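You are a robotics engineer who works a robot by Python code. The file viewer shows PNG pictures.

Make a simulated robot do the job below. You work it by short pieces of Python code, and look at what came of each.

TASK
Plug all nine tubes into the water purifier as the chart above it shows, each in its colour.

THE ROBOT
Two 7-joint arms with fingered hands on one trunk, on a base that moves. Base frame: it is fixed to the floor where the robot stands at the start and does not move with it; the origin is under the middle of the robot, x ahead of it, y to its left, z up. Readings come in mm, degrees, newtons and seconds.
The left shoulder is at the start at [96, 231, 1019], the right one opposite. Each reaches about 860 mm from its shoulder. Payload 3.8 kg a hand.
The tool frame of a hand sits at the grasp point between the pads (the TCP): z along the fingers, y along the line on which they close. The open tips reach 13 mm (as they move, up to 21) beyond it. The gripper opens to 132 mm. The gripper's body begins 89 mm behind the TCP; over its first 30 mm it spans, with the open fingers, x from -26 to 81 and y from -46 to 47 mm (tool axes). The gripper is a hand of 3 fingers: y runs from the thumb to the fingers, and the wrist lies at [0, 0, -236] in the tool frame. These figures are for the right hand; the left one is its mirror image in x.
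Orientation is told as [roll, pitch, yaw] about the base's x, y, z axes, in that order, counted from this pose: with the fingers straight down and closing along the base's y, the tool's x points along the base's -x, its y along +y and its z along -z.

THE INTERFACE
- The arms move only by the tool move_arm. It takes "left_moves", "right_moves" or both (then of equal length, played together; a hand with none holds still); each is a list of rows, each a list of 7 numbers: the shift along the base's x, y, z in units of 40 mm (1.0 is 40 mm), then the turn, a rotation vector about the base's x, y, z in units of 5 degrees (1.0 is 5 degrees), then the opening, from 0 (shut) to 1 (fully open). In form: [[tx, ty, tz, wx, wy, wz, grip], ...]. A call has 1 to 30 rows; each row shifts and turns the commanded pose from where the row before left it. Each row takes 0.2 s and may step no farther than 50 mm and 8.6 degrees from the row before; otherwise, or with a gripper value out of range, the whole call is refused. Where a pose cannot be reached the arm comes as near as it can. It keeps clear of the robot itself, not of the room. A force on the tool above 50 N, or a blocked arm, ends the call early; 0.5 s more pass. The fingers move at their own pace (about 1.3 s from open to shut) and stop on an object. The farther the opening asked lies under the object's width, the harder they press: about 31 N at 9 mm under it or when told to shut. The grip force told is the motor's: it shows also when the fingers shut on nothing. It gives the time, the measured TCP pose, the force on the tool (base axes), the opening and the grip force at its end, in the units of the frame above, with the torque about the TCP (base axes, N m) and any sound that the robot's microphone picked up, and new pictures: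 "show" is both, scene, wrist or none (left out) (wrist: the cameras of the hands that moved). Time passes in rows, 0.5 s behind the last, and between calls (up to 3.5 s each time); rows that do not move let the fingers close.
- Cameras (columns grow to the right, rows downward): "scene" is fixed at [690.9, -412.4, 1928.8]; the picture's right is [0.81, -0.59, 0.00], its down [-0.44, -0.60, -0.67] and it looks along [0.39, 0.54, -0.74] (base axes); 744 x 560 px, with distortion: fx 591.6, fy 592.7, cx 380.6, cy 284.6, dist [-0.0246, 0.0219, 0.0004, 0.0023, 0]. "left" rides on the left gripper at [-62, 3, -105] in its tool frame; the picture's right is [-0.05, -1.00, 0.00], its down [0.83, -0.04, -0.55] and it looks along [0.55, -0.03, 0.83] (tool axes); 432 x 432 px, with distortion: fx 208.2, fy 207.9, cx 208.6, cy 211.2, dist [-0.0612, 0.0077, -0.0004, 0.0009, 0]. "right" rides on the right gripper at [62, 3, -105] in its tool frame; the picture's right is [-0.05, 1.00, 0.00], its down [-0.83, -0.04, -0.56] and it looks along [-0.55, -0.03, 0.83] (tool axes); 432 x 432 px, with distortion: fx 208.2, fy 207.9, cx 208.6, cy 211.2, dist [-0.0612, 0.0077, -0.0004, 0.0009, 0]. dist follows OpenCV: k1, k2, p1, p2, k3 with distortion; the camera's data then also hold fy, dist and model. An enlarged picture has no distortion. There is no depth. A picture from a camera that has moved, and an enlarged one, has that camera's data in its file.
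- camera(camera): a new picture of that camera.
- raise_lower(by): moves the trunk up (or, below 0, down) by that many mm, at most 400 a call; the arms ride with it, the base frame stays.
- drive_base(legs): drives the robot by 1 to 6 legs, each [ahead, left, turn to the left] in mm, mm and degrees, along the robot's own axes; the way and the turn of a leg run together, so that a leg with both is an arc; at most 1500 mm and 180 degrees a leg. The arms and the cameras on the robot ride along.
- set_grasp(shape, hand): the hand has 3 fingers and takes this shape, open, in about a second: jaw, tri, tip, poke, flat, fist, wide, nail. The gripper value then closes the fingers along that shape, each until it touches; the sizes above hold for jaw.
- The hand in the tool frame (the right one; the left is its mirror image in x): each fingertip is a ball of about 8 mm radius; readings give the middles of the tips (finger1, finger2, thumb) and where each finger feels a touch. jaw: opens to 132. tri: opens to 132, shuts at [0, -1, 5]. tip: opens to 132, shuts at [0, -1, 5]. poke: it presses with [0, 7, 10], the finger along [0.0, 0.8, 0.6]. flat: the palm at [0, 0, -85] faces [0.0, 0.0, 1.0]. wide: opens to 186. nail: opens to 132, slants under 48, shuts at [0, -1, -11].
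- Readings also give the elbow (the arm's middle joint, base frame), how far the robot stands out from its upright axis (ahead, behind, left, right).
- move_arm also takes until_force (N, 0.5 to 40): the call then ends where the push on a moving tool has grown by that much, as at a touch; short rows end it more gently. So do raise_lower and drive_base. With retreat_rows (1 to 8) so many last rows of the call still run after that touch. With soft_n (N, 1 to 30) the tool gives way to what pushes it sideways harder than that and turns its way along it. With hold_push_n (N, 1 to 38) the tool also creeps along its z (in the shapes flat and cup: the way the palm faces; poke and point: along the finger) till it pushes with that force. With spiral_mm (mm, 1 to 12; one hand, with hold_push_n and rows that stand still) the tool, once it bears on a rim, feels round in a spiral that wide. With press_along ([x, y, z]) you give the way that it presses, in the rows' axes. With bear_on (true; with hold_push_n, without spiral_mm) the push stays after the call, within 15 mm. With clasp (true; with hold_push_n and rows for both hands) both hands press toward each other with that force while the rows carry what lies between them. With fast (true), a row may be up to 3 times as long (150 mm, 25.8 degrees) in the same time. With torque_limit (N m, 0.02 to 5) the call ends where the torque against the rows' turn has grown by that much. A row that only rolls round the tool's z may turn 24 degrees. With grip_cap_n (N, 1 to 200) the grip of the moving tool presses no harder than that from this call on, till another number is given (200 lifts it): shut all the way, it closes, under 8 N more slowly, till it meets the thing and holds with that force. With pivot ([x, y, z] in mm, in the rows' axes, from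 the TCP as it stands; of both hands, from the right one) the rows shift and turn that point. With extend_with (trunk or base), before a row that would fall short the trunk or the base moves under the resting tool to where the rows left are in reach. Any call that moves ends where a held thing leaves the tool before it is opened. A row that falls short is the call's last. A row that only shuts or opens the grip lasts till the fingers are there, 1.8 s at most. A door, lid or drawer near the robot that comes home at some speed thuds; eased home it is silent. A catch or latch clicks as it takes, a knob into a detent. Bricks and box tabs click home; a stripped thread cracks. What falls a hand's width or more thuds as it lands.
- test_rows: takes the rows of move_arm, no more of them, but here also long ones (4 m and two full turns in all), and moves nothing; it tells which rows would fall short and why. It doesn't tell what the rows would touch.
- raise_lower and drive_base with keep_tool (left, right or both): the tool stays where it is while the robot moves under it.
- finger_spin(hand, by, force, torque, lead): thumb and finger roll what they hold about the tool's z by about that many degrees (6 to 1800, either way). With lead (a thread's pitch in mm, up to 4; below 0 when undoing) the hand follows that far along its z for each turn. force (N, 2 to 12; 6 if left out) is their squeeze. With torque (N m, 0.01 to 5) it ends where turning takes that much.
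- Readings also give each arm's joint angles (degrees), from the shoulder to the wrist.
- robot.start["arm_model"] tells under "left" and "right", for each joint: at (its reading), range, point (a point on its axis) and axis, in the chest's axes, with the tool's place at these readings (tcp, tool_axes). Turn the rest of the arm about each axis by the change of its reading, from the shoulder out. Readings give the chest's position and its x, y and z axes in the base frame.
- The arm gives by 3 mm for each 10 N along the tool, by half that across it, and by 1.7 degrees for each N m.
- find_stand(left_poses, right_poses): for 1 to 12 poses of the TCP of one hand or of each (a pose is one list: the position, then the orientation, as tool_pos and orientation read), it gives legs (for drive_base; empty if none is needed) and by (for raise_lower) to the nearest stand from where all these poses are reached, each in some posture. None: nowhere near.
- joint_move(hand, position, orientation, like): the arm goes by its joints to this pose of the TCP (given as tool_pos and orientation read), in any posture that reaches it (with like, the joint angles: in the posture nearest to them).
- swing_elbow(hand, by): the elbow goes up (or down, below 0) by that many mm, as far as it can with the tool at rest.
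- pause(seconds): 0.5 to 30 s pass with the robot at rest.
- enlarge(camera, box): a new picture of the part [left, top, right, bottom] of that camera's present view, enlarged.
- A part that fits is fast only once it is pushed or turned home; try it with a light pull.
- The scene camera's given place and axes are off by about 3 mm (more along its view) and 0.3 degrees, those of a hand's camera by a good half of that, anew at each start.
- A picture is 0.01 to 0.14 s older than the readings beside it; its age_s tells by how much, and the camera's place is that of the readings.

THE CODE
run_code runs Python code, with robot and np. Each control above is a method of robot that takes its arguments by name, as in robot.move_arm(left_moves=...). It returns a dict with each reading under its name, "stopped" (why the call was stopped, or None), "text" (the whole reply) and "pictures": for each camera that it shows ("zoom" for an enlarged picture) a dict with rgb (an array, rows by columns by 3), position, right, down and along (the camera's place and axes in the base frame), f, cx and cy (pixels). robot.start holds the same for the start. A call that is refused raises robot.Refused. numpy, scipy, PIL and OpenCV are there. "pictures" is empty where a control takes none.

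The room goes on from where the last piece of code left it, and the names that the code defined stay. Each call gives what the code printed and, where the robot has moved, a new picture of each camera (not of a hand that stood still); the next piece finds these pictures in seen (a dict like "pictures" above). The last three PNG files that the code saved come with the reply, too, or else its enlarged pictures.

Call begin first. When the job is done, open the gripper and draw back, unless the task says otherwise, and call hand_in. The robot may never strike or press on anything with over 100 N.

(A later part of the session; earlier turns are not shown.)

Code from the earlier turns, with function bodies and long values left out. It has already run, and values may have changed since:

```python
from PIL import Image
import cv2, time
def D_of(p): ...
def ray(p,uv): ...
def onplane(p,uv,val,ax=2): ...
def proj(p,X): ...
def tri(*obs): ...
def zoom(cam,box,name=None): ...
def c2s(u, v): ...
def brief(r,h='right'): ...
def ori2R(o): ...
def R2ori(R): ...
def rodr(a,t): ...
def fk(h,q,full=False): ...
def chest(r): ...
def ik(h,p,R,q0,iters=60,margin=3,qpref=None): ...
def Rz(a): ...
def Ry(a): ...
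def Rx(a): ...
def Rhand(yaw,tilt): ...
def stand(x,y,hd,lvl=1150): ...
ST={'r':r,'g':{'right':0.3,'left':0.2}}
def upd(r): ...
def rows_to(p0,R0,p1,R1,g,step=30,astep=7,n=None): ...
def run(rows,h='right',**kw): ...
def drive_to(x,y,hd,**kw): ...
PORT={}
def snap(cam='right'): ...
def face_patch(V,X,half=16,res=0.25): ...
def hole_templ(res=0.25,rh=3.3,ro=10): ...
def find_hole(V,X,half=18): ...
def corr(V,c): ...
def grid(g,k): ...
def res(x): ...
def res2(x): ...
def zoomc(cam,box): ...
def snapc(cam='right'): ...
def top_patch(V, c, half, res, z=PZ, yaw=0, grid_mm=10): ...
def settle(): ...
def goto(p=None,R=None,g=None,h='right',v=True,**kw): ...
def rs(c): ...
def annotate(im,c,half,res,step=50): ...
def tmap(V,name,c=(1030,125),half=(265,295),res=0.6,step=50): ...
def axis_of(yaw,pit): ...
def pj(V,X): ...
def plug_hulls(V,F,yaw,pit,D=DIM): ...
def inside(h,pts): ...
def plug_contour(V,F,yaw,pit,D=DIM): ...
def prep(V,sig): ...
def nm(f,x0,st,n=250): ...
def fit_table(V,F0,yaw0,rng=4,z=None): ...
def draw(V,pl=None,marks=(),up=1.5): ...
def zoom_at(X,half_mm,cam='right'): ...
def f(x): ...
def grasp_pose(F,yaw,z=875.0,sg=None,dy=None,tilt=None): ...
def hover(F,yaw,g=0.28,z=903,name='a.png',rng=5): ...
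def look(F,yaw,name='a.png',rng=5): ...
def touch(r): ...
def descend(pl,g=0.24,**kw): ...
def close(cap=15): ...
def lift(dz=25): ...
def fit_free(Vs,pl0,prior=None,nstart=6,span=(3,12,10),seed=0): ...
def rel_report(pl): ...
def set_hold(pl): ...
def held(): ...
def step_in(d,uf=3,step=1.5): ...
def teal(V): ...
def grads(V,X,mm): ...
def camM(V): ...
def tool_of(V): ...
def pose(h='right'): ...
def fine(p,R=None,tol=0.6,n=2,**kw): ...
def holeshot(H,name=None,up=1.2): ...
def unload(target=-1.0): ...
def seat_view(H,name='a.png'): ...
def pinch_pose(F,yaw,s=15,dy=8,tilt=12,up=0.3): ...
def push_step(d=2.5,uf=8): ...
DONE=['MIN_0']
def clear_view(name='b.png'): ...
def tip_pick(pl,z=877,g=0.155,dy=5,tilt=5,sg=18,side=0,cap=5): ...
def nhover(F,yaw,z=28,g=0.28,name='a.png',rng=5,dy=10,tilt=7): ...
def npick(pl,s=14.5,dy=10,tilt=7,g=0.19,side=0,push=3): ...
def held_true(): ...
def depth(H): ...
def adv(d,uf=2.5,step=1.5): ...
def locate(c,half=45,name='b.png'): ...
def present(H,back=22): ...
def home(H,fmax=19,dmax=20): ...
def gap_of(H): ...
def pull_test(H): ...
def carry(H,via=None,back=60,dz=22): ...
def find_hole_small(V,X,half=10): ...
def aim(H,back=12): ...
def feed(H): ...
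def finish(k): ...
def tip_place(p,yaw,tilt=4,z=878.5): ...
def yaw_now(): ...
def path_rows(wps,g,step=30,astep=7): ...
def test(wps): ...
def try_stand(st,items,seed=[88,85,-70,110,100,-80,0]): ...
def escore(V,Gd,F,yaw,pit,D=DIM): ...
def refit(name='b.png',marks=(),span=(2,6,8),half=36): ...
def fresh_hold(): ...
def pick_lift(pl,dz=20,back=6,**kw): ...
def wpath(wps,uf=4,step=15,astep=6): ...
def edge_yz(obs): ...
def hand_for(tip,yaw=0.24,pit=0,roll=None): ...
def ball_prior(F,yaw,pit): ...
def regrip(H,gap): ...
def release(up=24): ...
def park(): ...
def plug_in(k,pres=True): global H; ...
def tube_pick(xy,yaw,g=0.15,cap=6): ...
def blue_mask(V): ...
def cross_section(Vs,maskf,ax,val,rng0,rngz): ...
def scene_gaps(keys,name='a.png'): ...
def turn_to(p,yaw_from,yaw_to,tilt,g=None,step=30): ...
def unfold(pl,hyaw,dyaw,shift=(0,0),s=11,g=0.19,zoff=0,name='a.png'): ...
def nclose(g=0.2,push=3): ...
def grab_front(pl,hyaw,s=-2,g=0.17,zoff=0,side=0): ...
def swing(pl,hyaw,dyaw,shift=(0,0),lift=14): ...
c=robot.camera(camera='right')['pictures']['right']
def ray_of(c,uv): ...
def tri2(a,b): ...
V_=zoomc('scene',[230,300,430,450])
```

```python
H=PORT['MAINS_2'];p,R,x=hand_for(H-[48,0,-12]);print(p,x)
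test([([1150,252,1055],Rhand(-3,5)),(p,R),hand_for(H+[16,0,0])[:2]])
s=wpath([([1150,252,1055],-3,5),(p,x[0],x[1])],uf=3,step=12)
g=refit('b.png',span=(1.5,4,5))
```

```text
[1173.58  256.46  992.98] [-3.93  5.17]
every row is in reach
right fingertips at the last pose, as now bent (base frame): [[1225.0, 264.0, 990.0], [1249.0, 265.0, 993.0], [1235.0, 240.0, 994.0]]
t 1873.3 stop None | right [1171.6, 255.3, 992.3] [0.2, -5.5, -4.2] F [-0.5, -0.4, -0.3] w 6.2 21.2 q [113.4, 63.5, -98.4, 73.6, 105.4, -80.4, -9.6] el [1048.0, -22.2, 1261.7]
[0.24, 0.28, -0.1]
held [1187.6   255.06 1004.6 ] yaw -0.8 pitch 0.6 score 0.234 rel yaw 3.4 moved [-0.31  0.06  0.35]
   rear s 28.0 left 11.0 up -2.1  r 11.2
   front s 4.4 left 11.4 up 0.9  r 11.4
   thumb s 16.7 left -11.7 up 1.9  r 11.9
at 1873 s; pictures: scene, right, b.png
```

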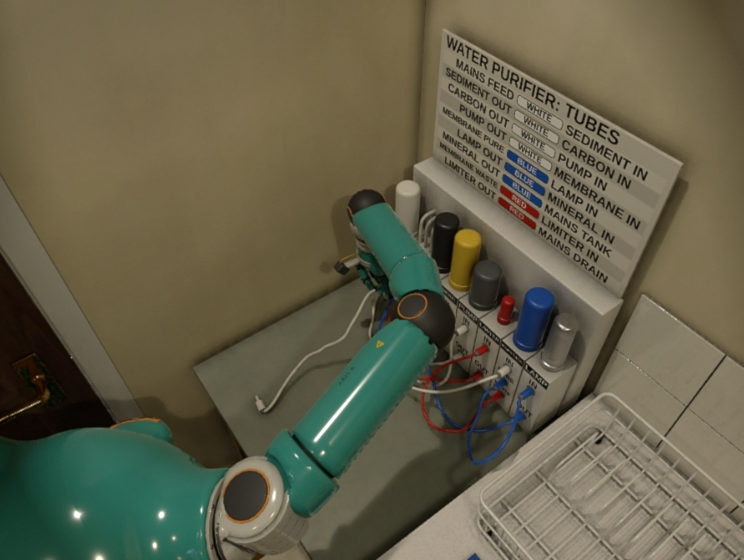

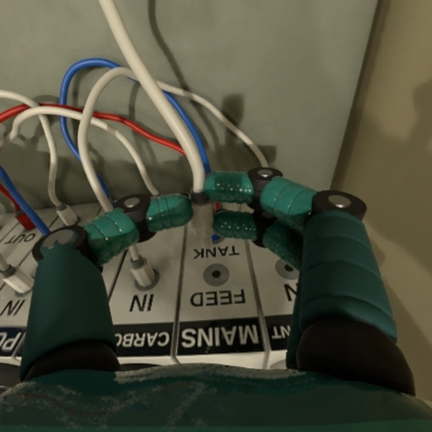

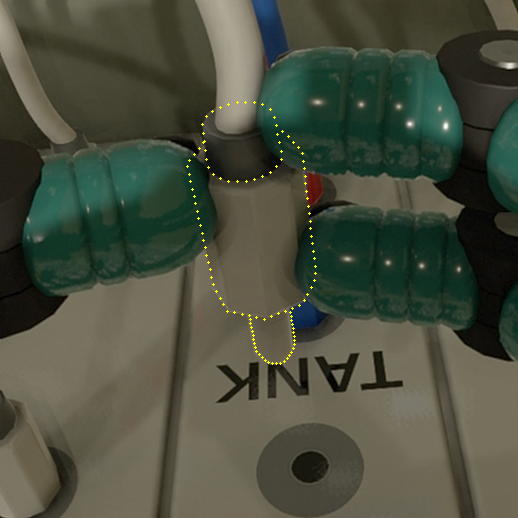

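```python
upd(robot.swing_elbow(hand='right',by=-60));brief(settle())
plug_in('MAINS_2')
```

```text
t 1875.0 stop None | right [1171.6, 255.4, 992.3] [0.2, -5.6, -4.2] F [0.3, -0.2, -1.6] w 6.2 22.0 q [97.5, 62.2, -70.2, 73.4, 89.8, -93.2, -7.9] el [1059.8, -25.2, 1203.9]
t 1876.7 stop None | right [1200.2, 253.9, 980.6] [0.1, -4.8, -2.9] F [-0.1, -0.7, -0.9] w 6.2 22.2 q [96.6, 60.2, -70.3, 65.2, 89.2, -92.0, -15.6] el [1060.7, -18.8, 1194.9]
held [1216.24  252.9   991.65] yaw 0.0 pitch -0.1 score 0.244 rel yaw 2.9 moved [-0.12 -0.12  0.16]
   rear s 28.0 left 10.9 up -2.3  r 11.1
   front s 4.4 left 11.5 up 0.7  r 11.5
   thumb s 16.5 left -11.7 up 1.8  r 11.9
hand [1210.78  256.12  979.87] yaw,tilt [-2.65  4.88] hole seen off [ 0.   -0.25 -0.25] 0.9 rest [-0.15 -0.25 -0.13]
 free [8 0 0] depth -4.5 F [-0.14, 0.11, -0.62] Tz 0.0 w 6.2 []
 stop [6 0 0] depth 0.7 F [-0.43, -0.06, 0.4] Tz 0.02 w 6.3 []
 free [3 0 0] depth 3.0 F [-1.87, 0.49, 0.89] Tz -0.01 w 6.3 []
 free [0.  0.3 0.6] depth 4.2 F [-2.41, -0.29, 0.23] Tz -0.02 w 6.3 []
 free [3 0 0] depth 4.4 F [-4.75, 0.37, 0.03] Tz 0.0 w 6.3 []
 free [3 0 0] depth 8.1 F [-3.27, 0.42, 0.43] Tz -0.02 w 6.3 []
 free [2.5 0.  0. ] depth 9.4 F [-5.97, -0.36, -0.01] Tz -0.04 w 6.3 []
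 free [2.5 0.  0. ] depth 11.2 F [-10.55, -1.8, 1.03] Tz -0.03 w 6.3 []
 free [2.5 0.  0. ] depth 11.5 F [-11.99, -0.41, 0.35] Tz -0.02 w 6.3 []
 free [2.5 0.  0. ] depth 13.2 F [-13.29, -1.29, 1.22] Tz 0.13 w 6.3 []
 free [2.5 0.  0. ] depth 14.4 F [-17.9, -2.76, 1.0] Tz 0.2 w 6.2 []
unloaded [1.04, 2.35, 1.82]
gap 1.4 (score 0.28, ring 0.19)
regrip w 4.8 [-0.78, 0.65, 0.79]
 free [2.5 0.  0. ] depth 14.3 F [-5.08, -0.21, 1.74] Tz -0.01 w 4.8 []
 free [2.5 0.  0. ] depth 16.4 F [-8.71, -1.35, 0.83] Tz -0.04 w 4.8 ['heard: snap']
 free [2 0 0] depth 17.3 F [-9.49, -2.08, 0.56] Tz -0.04 w 4.7 []
unloaded [-0.24, 1.01, 0.13]
 stop [-3  0  0] depth 15.7 F [0.78, 0.28, 0.7] Tz 0.0 w 4.5 []
gap 1.8 (score 0.30, ring 0.19)
DONE ['MIN_0', 'SED_0', 'MAINS_0', 'PUMP_0', 'CARB_0', 'LIM_0', 'PUMP_2', 'LAMP_0', 'MEMB_0', 'MEMB_1', 'LIM_2', 'LAMP_2', 'MIN_2', 'MEMB_2', 'MAINS_1', 'CARB_2', 'MAINS_2']
at 1930 s; pictures: scene, right, a.png, b.png
```

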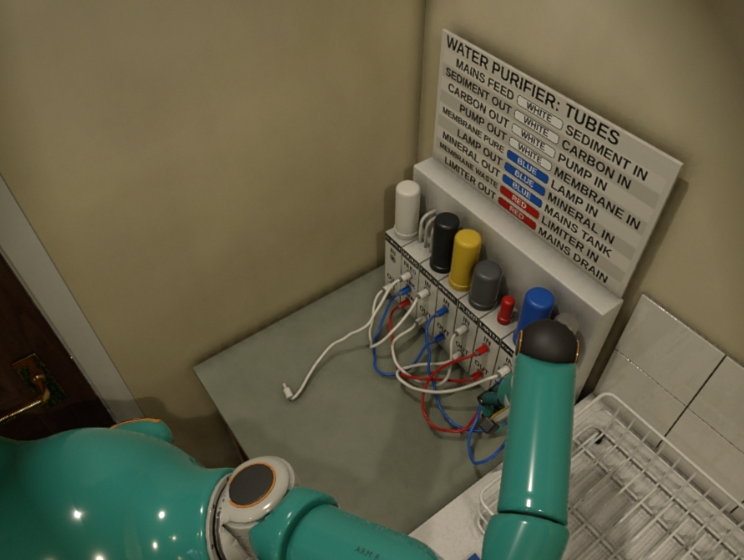

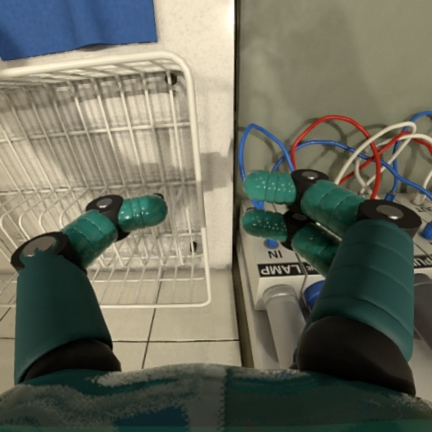

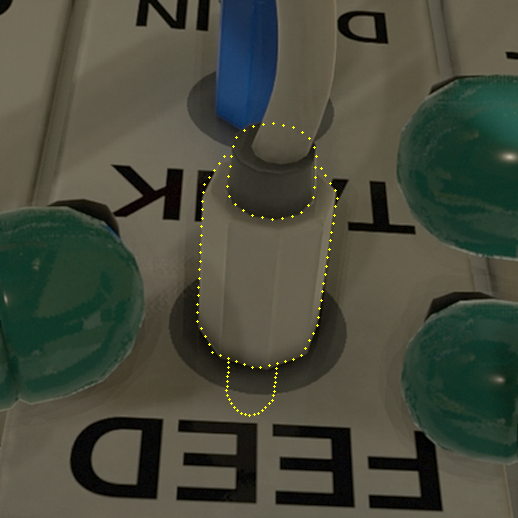

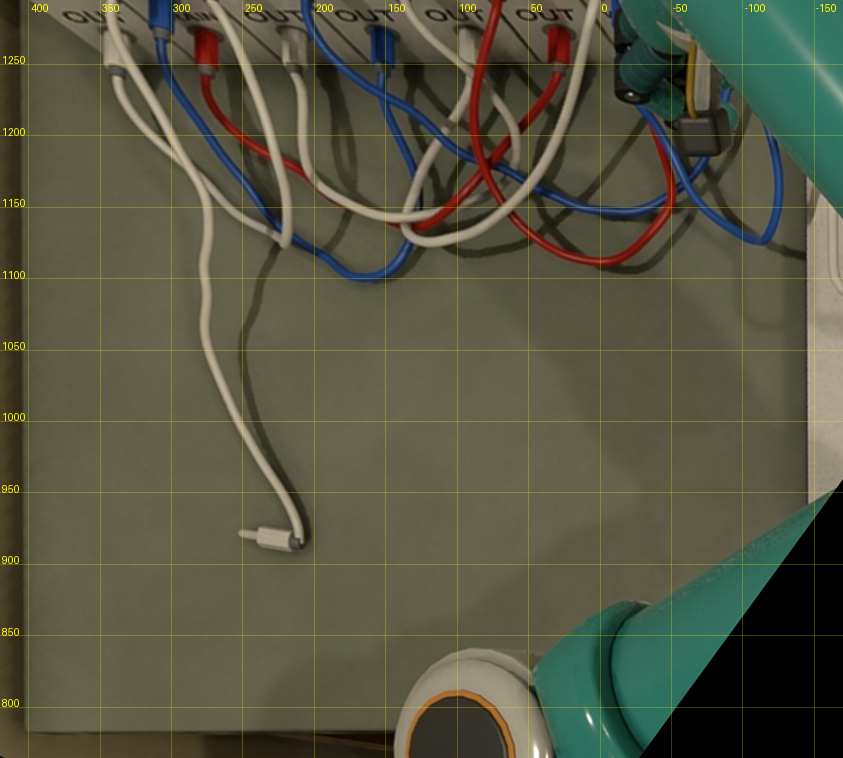

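```python
goto([1000,50,1080],Rhand(30,3),g=0.28,step=40,v=False)
turn_to([918,222,960],30,95,7,g=0.28)
goto([918,222,905],Rhand(95,7),step=10,until_force=2.5)
pl=look([920,239],80,'a.png',rng=7)
```

```text
t 1938.7 stop None | right [918.8, 220.9, 903.5] [0.0, -7.2, 95.1] F [0.5, -0.3, -0.1] w 37.8 0.1 q [86.2, 66.8, -70.1, 127.4, 83.5, -79.1, -59.4] el [1066.7, -68.5, 1160.6]
plug [918.32 237.96 867.3 ] 80.6 score 0.377
at 1939 s; pictures: scene, right, a.png
```

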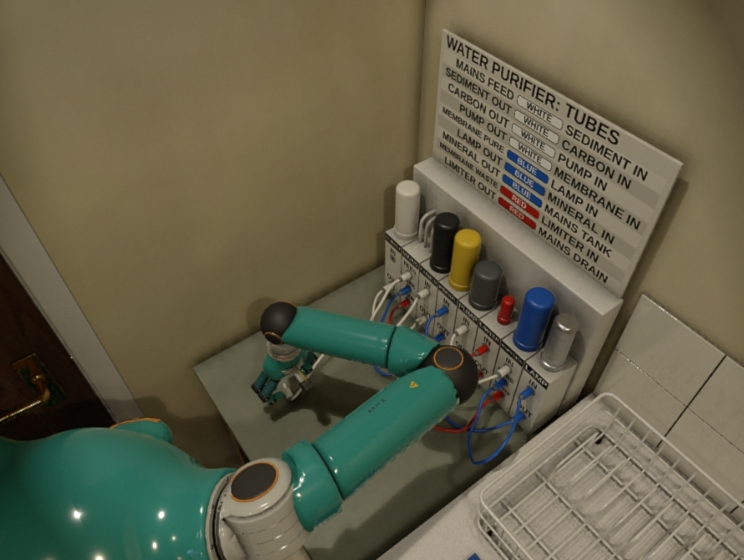

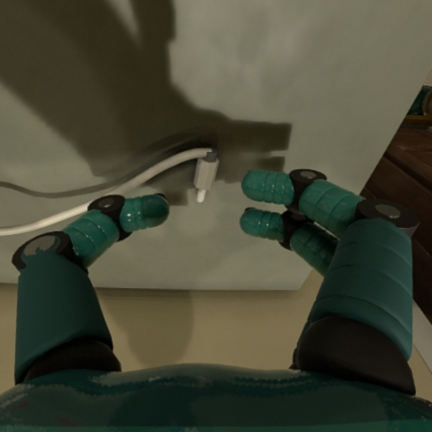

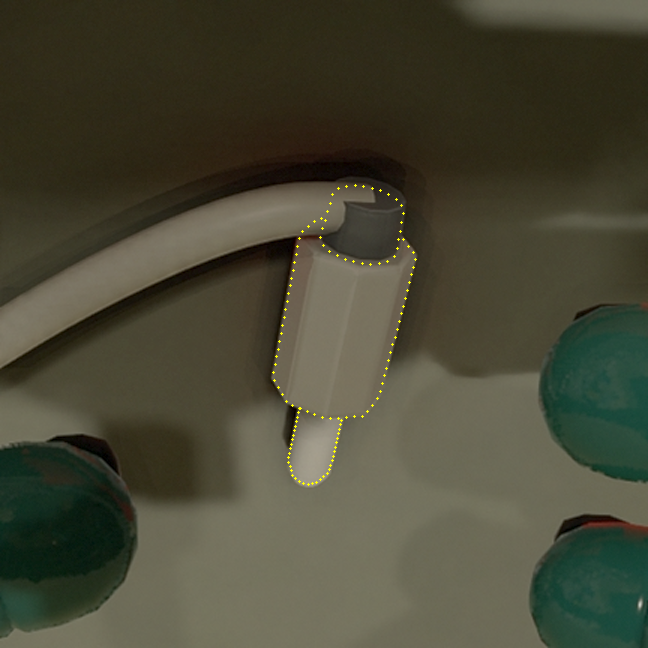

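```python
pl=nhover(pl[0],pl[1],dy=21,rng=3,g=0.22,name='a.png')
g=pick_lift(pl,dy=21,s=13,g=0.19,back=0,dz=15)
```

```text
t 1939.9 stop None | right [918.6, 218.5, 882.1] [-0.2, -7.3, 101.6] F [0.3, 0.0, -0.7] w 27.8 0.1 q [83.8, 66.2, -71.6, 126.7, 81.0, -77.0, -66.8] el [1067.5, -69.3, 1152.1]
plug [919.62 239.42 867.3 ] 81.2 score 0.333
plug [920.03 237.23 867.3 ] 80.0 score 0.308
down z 859.8 (want 857.4) [0.26, 0.1, 1.01] ['right_touch: [[15.5, 14.7, -2.9], -, -]']
w 7.6 22.1 [[12.5, 9.4, -11.7], [-11.5, 11.3, -11.0], [-0.1, -13.8, -13.8]] ['right_touch: [[11.1, 4.6, -9.0], [-11.3, 6.2, -12.1], [-0.3, -7.7, -11.5]]']
held [917.79 240.91 880.66] yaw 92.7 pitch -15.4 score 0.150 rel yaw -7.9 moved [ 1.53  3.78 -2.36]
   rear s 35.2 left 8.7 up -6.7  r 11.0
   front s 13.8 left 13.1 up 2.0  r 13.2
   thumb s 22.0 left -13.4 up 1.1  r 13.4
at 1951 s; pictures: scene, right, a.png, b.png
```

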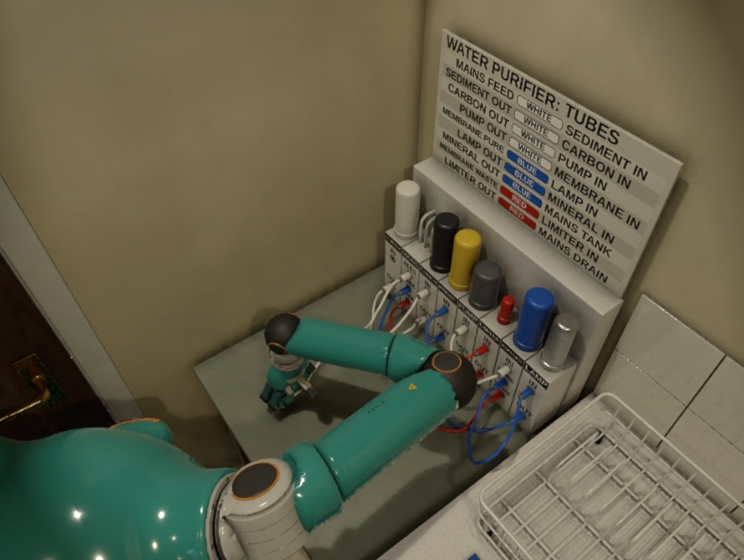

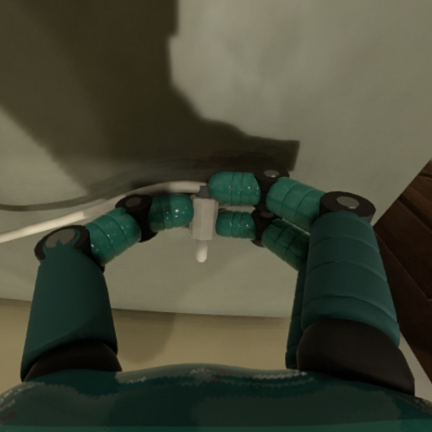

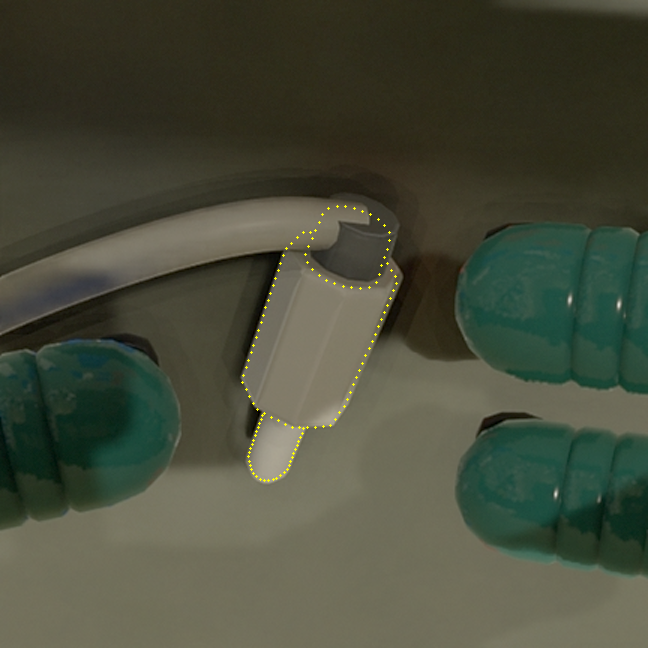

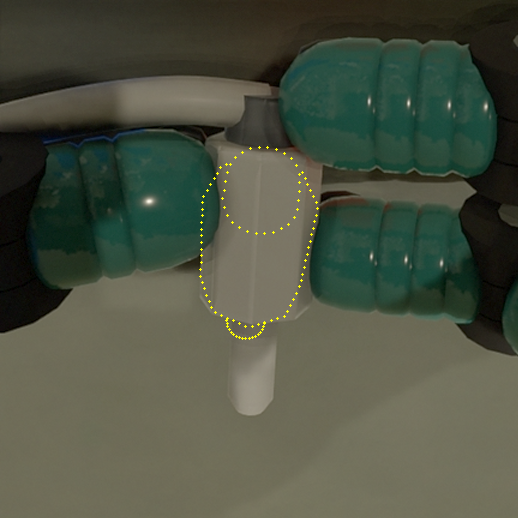

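```python
p0,R0=pose();piv=np.array([914,212,p0[2]]);print(p0)
wps=[(piv+Rz(a)@(p0-piv)+[0,0,-4*a/45],101+a,7) for a in(15,30,45)]
s=wpath(wps,uf=3,step=8)
r=run([[0,0,-2/40,0,0,0,0]]*6,until_force=2.0);r=settle();brief(r);print(touch(r))
run([[0,0,0,0,0,0,0.2]]*3);settle();goto(pose()[0]+[0,0,30],step=6,v=False);goto(g=0.28,v=False)
pl=look([895,229],138,'a.png',rng=8)
```

```text
[918.29 219.73 873.88]
t 1953.3 stop None | right [909.7, 219.9, 868.9] [-0.1, -6.8, 146.4] F [1.7, -0.9, -0.8] w 7.4 21.6 q [84.3, 64.3, -73.8, 122.4, 85.8, -75.7, -114.6] el [1065.5, -60.1, 1147.9]
[-0.31, 0.26, 0.04]
t 1956.0 stop None | right [910.6, 220.6, 857.8] [-0.1, -6.8, 146.3] F [-0.6, -0.9, 1.3] w 7.4 22.5 q [83.3, 63.8, -74.4, 122.0, 84.4, -75.0, -114.6] el [1064.6, -55.7, 1143.7]
['right_touch: [[10.3, 5.1, -8.6], [-10.9, 6.0, -11.7], [-1.1, -7.9, -13.1]]']
plug [895.03 232.91 867.3 ] 139.2 score 0.36
at 1962 s; pictures: scene, right, a.png
```

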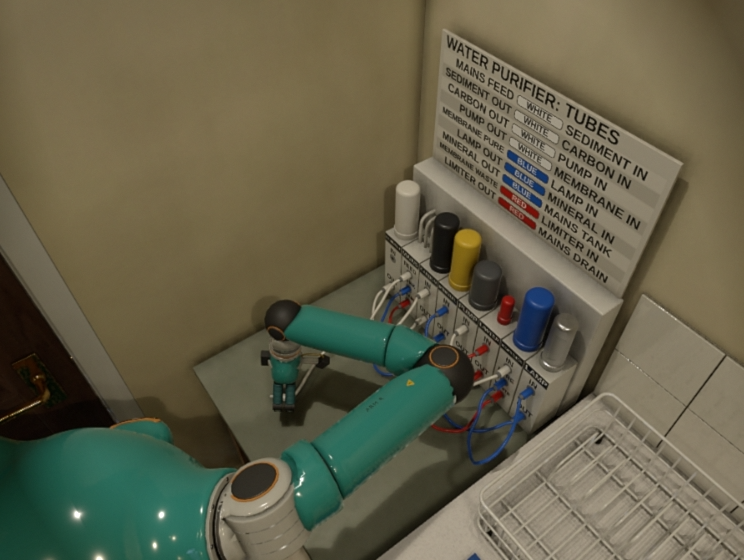

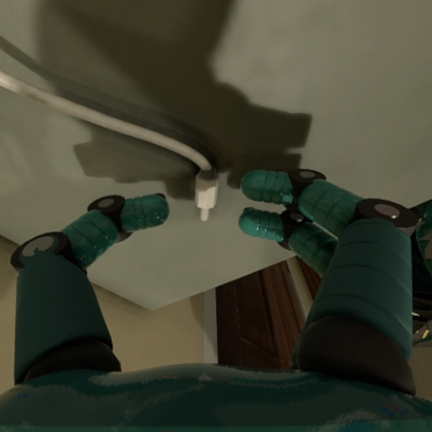

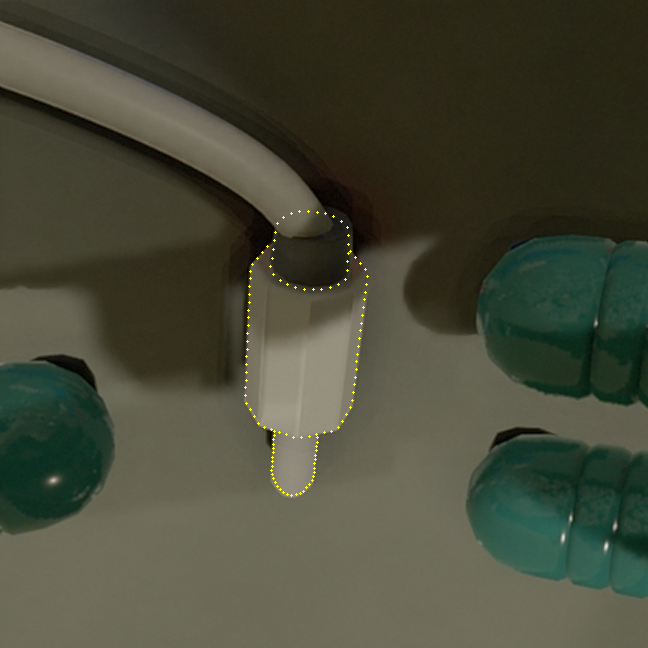

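```python
pl=nhover(pl[0],pl[1],dy=10,rng=3,name='a.png')
g=pick_lift(pl,dy=10,s=13.5,g=0.19)
```

```text
t 1962.7 stop None | right [906.4, 220.7, 882.6] [-0.3, -7.4, 149.3] F [-0.3, 0.0, 0.1] w 35.3 0.1 q [85.2, 64.9, -72.3, 122.9, 88.1, -76.8, -117.7] el [1065.6, -59.9, 1153.2]
plug [893.91 233.79 867.3 ] 139.4 score 0.349
plug [895.57 234.14 867.3 ] 139.2 score 0.343
down z 859.3 (want 857.4) [0.28, 0.45, 2.59] ['right_touch: [[16.4, 15.6, -2.9], -, -]']
w 6.1 21.4 [[11.3, 9.5, -12.0], [-12.7, 9.7, -10.8], [0.0, -13.4, -12.7]] ['right_touch: [[5.7, 7.2, -10.9], [-9.3, 4.9, -9.8], [-2.6, -8.2, -9.6]]']
held [899.33 229.43 886.23] yaw 134.4 pitch 0.1 score 0.245 rel yaw -14.7 moved [1.41 3.15 0.39]
   rear s 33.5 left 5.4 up -0.3  r 5.4
   front s 10.7 left 12.3 up 1.4  r 12.4
   thumb s 17.5 left -12.9 up 2.7  r 13.2
at 1973 s; pictures: scene, right, a.png, b.png
```

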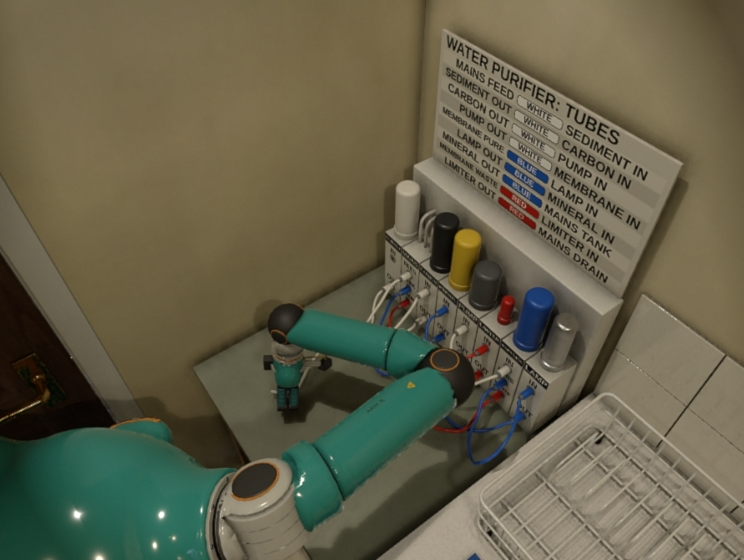

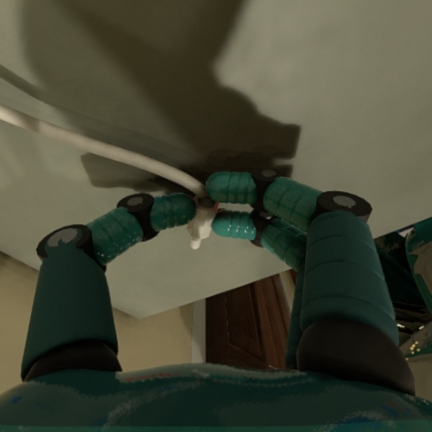

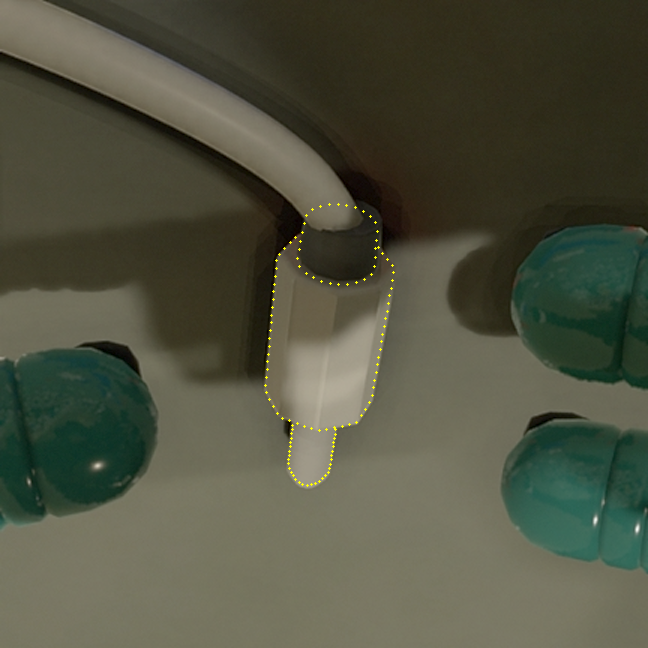

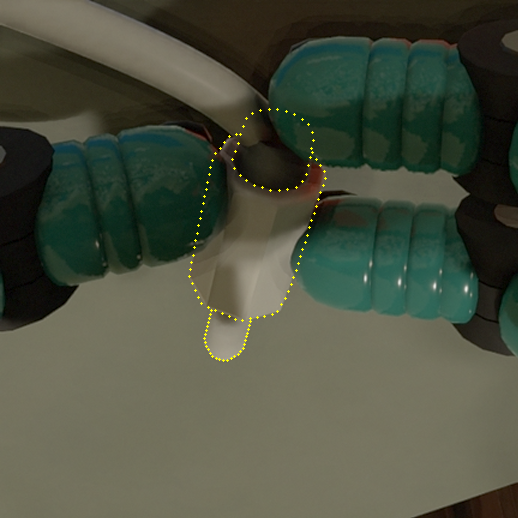

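```python
g=held();goto(pose()[0]+[0,0,-10]+6*axis_of(g[1],0),step=5,v=False)
r=run([[0,0,-2/40,0,0,0,0]]*6,until_force=2.0);r=settle();g=held();print(g)
run([[0,0,0,0,0,0,0.2]]*3);settle();goto(pose()[0]+[0,0,26],step=6,v=False);goto(g=0.28,v=False)
pl=look(g[0],g[1],None,rng=6)
pl=nhover(pl[0],pl[1],dy=10,rng=3,name='a.png')
g=pick_lift(pl,dy=10,s=12,g=0.19)
```

```text
(array([895.93, 233.93, 869.18]), np.float64(134.44375361208304), np.float64(0.1660501581468479))
plug [894.17 234.45 867.3 ] 133.2 score 0.367
t 1983.0 stop None | right [906.4, 220.1, 881.5] [-0.1, -6.9, 143.5] F [0.2, -0.5, -0.5] w 35.0 0.1 q [84.5, 64.5, -71.5, 123.7, 86.7, -77.6, -110.5] el [1066.1, -61.7, 1151.9]
plug [894.11 234.27 867.3 ] 133.3 score 0.366
plug [893.74 235.2  867.3 ] 133.3 score 0.347
down z 859.7 (want 857.4) [-0.06, -0.19, 2.76] ['right_touch: [[16.4, 14.5, -3.4], -, -]']
w 8.5 22.0 [[12.2, 10.3, -11.3], [-12.7, 10.5, -12.4], [0.6, -13.2, -12.0]] ['right_touch: [[12.0, 7.2, -10.4], [-10.7, 5.9, -10.3], [-0.1, -7.9, -10.9]]']
held [898.01 230.79 889.27] yaw 137.7 pitch 1.1 score 0.228 rel yaw -5.6 moved [ 2.58 -1.1   1.07]
   rear s 29.3 left 9.4 up 0.1  r 9.4
   front s 5.4 left 12.5 up 2.3  r 12.7
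   thumb s 15.6 left -12.9 up 1.8  r 13.0
at 1993 s; pictures: scene, right, a.png, b.png
```

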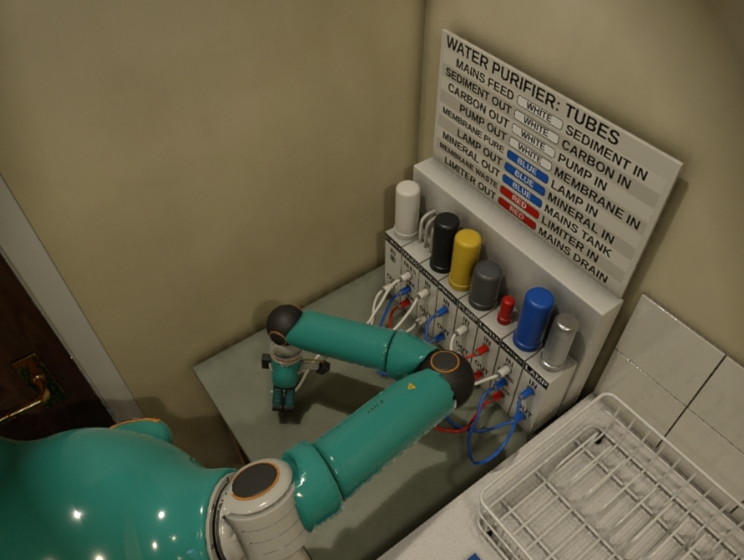

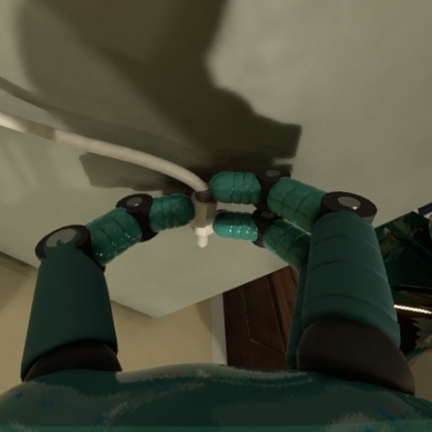

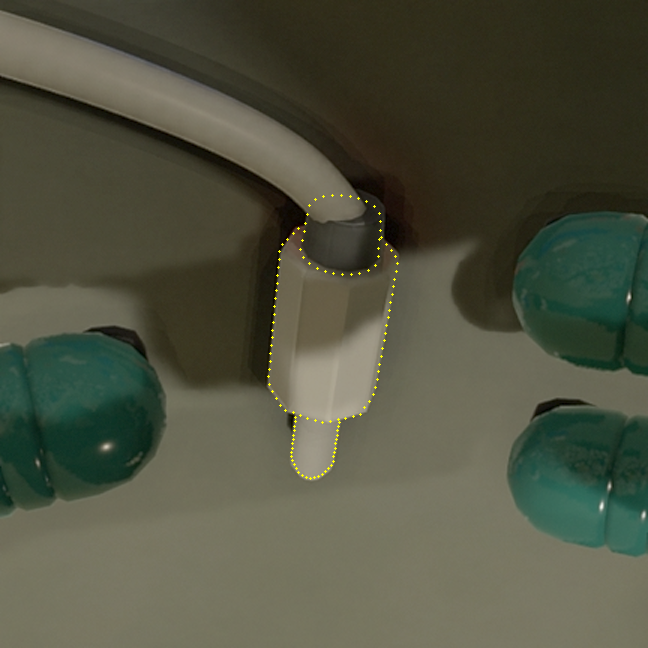

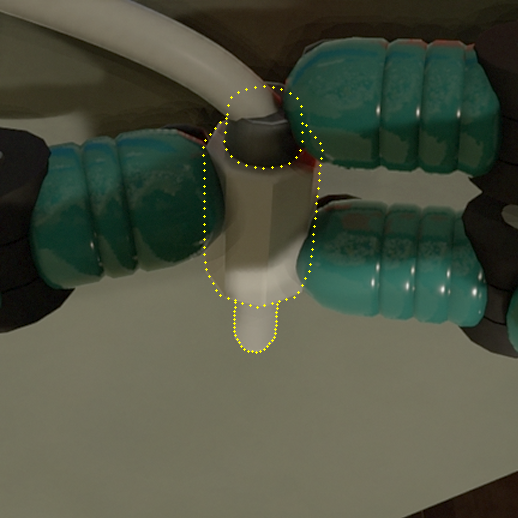

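```python
H=PORT['SED_2'];p,R,x=hand_for(H-[48,0,-12]);print(p,x)
wp=[([945,255,935],120,7),([1010,288,1000],75,7),([1085,305,1035],28,7)]
test([(a,Rhand(b,c)) for a,b,c in wp]+[(p,R),hand_for(H+[16,0,0])[:2]])
s=wpath(wp,uf=3,step=12)
print(touch(ST['r']))
```

```text
[1173.78  315.09  993.6 ] [5.86 6.09]
every row is in reach
right fingertips at the last pose, as now bent (base frame): [[1224.0, 323.0, 989.0], [1247.0, 325.0, 991.0], [1238.0, 300.0, 992.0]]
t 2004.5 stop None | right [1085.5, 303.4, 1031.3] [-0.2, -7.1, 28.2] F [-0.7, 0.9, -0.5] w 8.0 21.7 q [103.1, 59.3, -69.1, 84.8, 91.9, -94.8, -24.4] el [1053.5, -4.4, 1221.0]
[-0.19, 0.26, -0.11]
['right_touch: [[10.8, 5.3, -10.2], [-10.6, 6.2, -9.8], [-0.1, -8.7, -11.6]]']
at 2004 s; pictures: scene, right
```

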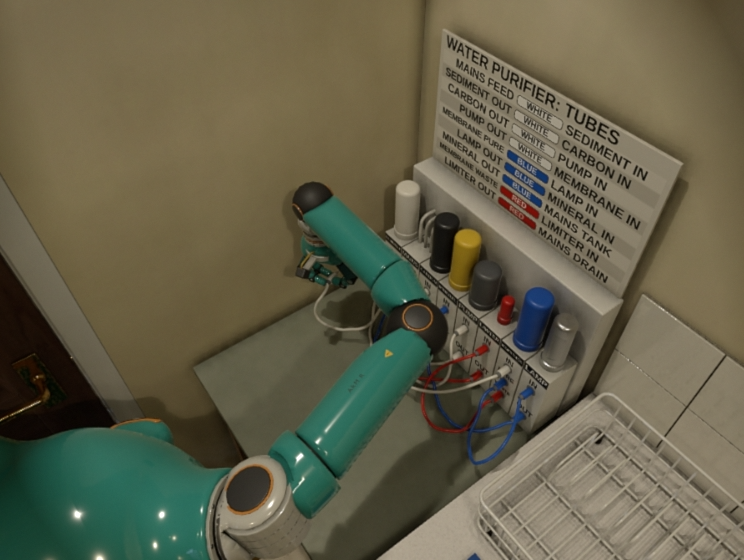

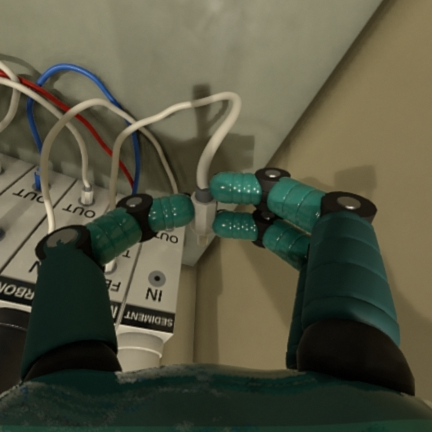

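```python
s=wpath([(p,x[0],x[1])],uf=2.5,step=12)
if not s: plug_in('SED_2')
```

```text
t 2009.5 stop None | right [1172.8, 313.4, 994.9] [0.0, -6.0, 6.2] F [0.2, 0.4, -0.6] w 8.0 21.8 q [101.8, 52.1, -72.8, 59.6, 89.2, -92.2, -21.3] el [1043.4, 31.0, 1205.5]
[-0.3, 0.31, -0.37]
t 2011.0 stop None | right [1198.8, 314.8, 980.5] [0.0, -6.1, 5.6] F [-0.5, 0.5, 0.2] w 8.0 21.8 q [101.2, 48.9, -73.1, 50.4, 88.1, -90.7, -27.1] el [1038.4, 46.9, 1194.9]
held [1211.66  314.29  991.84] yaw 1.1 pitch -3.9 score 0.189 rel yaw -4.4 moved [-1.62  0.23  0.44]
   rear s 27.4 left 9.7 up -2.2  r 10.0
   front s 3.4 left 11.8 up 3.3  r 12.3
   thumb s 14.3 left -12.8 up 0.5  r 12.8
hand [1214.79  314.92  981.25] yaw,tilt [4.66 9.89] hole seen off [ 0.  -0.5  1.5] 0.8 rest [-1.93 -0.2   0.04]
 free [8 0 0] depth -2.7 F [0.17, 0.22, -0.12] Tz 0.02 w 8.0 []
 free [6 0 0] depth 1.7 F [-1.03, 0.16, 0.51] Tz -0.01 w 8.0 []
 free [3 0 0] depth 4.0 F [-4.27, 0.65, -0.47] Tz -0.04 w 8.0 []
 free [3 0 0] depth 8.1 F [-5.38, -0.14, 1.12] Tz 0.02 w 8.0 []
 free [2.5 0.  0. ] depth 8.7 F [-7.13, 0.16, 1.73] Tz -0.03 w 8.0 []
 free [2.5 0.  0. ] depth 10.2 F [-7.84, -0.64, -0.13] Tz -0.01 w 8.0 []
 free [2.5 0.  0. ] depth 10.6 F [-11.43, -2.04, -0.03] Tz -0.05 w 8.0 []
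 free [2.5 0.  0. ] depth 13.8 F [-12.06, -3.68, 1.59] Tz -0.02 w 8.0 []
 free [2.5 0.  0. ] depth 14.1 F [-14.92, -2.63, 0.67] Tz -0.01 w 8.0 ['heard: snap']
 free [2 0 0] depth 14.3 F [-20.09, -4.38, 0.28] Tz -0.02 w 8.0 []
unloaded [-1.09, 0.81, 1.94]
 stop [-3  0  0] depth 14.4 F [1.07, 1.04, 0.37] Tz 0.05 w 7.7 []
gap 0.8 (score 0.21, ring 0.31)
DONE ['MIN_0', 'SED_0', 'MAINS_0', 'PUMP_0', 'CARB_0', 'LIM_0', 'PUMP_2', 'LAMP_0', 'MEMB_0', 'MEMB_1', 'LIM_2', 'LAMP_2', 'MIN_2', 'MEMB_2', 'MAINS_1', 'CARB_2', 'MAINS_2', 'SED_2']
at 2040 s; pictures: scene, right, a.png, b.png
```

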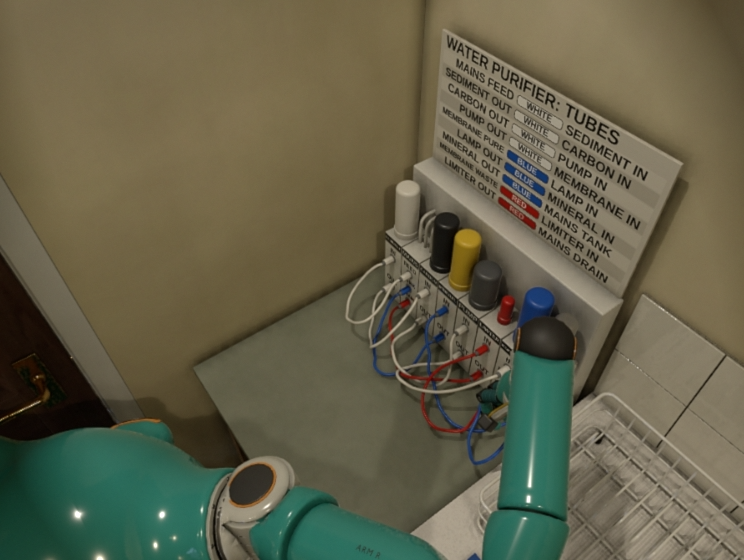

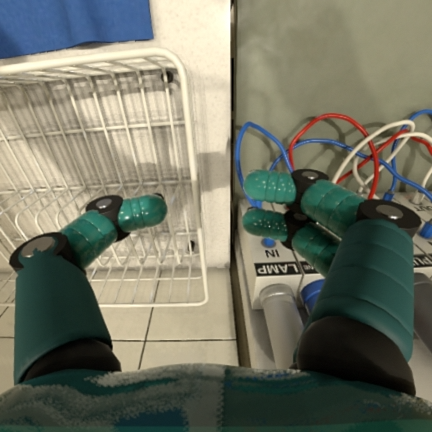

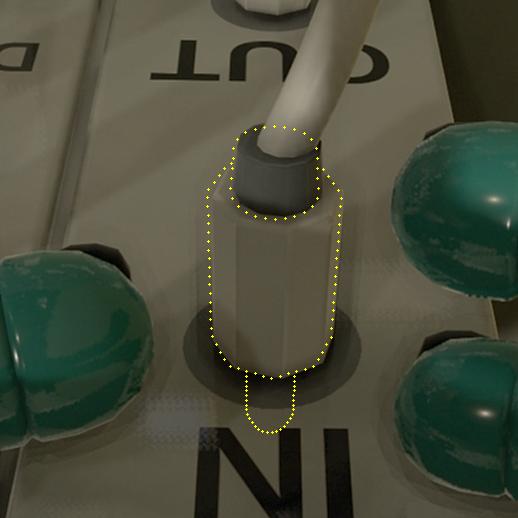

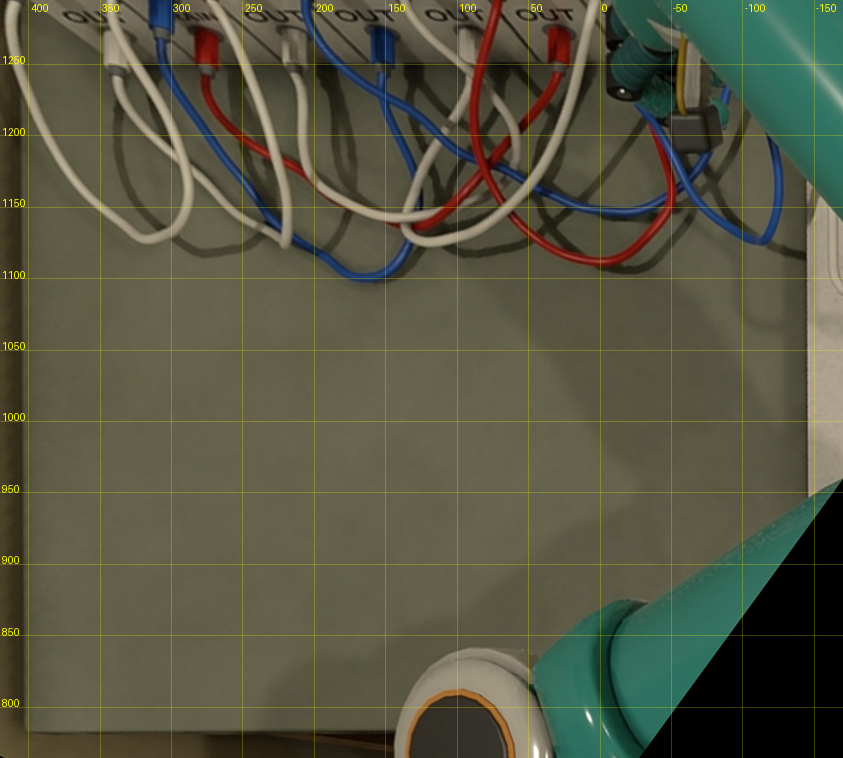

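```python
goto([1000,-30,1100],Rhand(10,0),step=30,v=False)
r=drive_to(500,20,15,keep_tool='right');r=settle();brief(r)
goto([920,-40,1050],Rhand(0,0),step=30)
scene_gaps(DONE)
V_=zoomc('scene',[335,225,565,475]);Image.fromarray(cv2.resize((255*(V_['rgb']/255.)**0.75).astype(np.uint8),None,fx=1.7,fy=1.7,interpolation=cv2.INTER_CUBIC)).save('b.png')
```

```text
None [502.9, 20.3, 15.3] [519.0, 280.0, 307.0, 483.0] [477.0, 290.4, 312.5]
t 2049.1 stop None | right [998.5, -27.4, 1100.3] [0.0, 0.2, 10.4] F [0.4, 0.3, 0.3] w 37.5 0.2 q [107.0, 63.0, -61.3, 97.7, 105.8, -105.5, -23.0] el [909.1, -297.0, 1252.8]
t 2051.0 stop None | right [918.4, -37.7, 1050.0] [0.0, -0.1, 0.3] F [0.0, -0.4, 0.6] w 37.5 0.0 q [106.2, 70.2, -66.6, 119.6, 108.4, -94.8, -0.2] el [893.0, -337.9, 1251.4]
MIN_0 gap 0.1 score 0.19 | SED_0 gap 0.8 score 0.20 | MAINS_0 gap 0.4 score 0.19 | PUMP_0 gap 0.8 score 0.22 | CARB_0 gap 0.1 score 0.18 | LIM_0 gap 0.2 score 0.26 | PUMP_2 gap 0.2 score 0.21 | LAMP_0 gap 0.4 score 0.20 | MEMB_0 gap 0.3 score 0.26 | MEMB_1 gap 0.5 score 0.25 | LIM_2 gap 0.2 score 0.30 | LAMP_2 gap 0.9 score 0.29 | MIN_2 gap 0.2 score 0.21 | MEMB_2 gap 0.3 score 0.24 | MAINS_1 gap 0.3 score 0.20 | CARB_2 gap 0.1 score 0.23 | MAINS_2 gap 0.1 score 0.20 | SED_2 gap 0.7 score 0.22 |
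at 2051 s; pictures: scene, right, left, a.png, b.png
```

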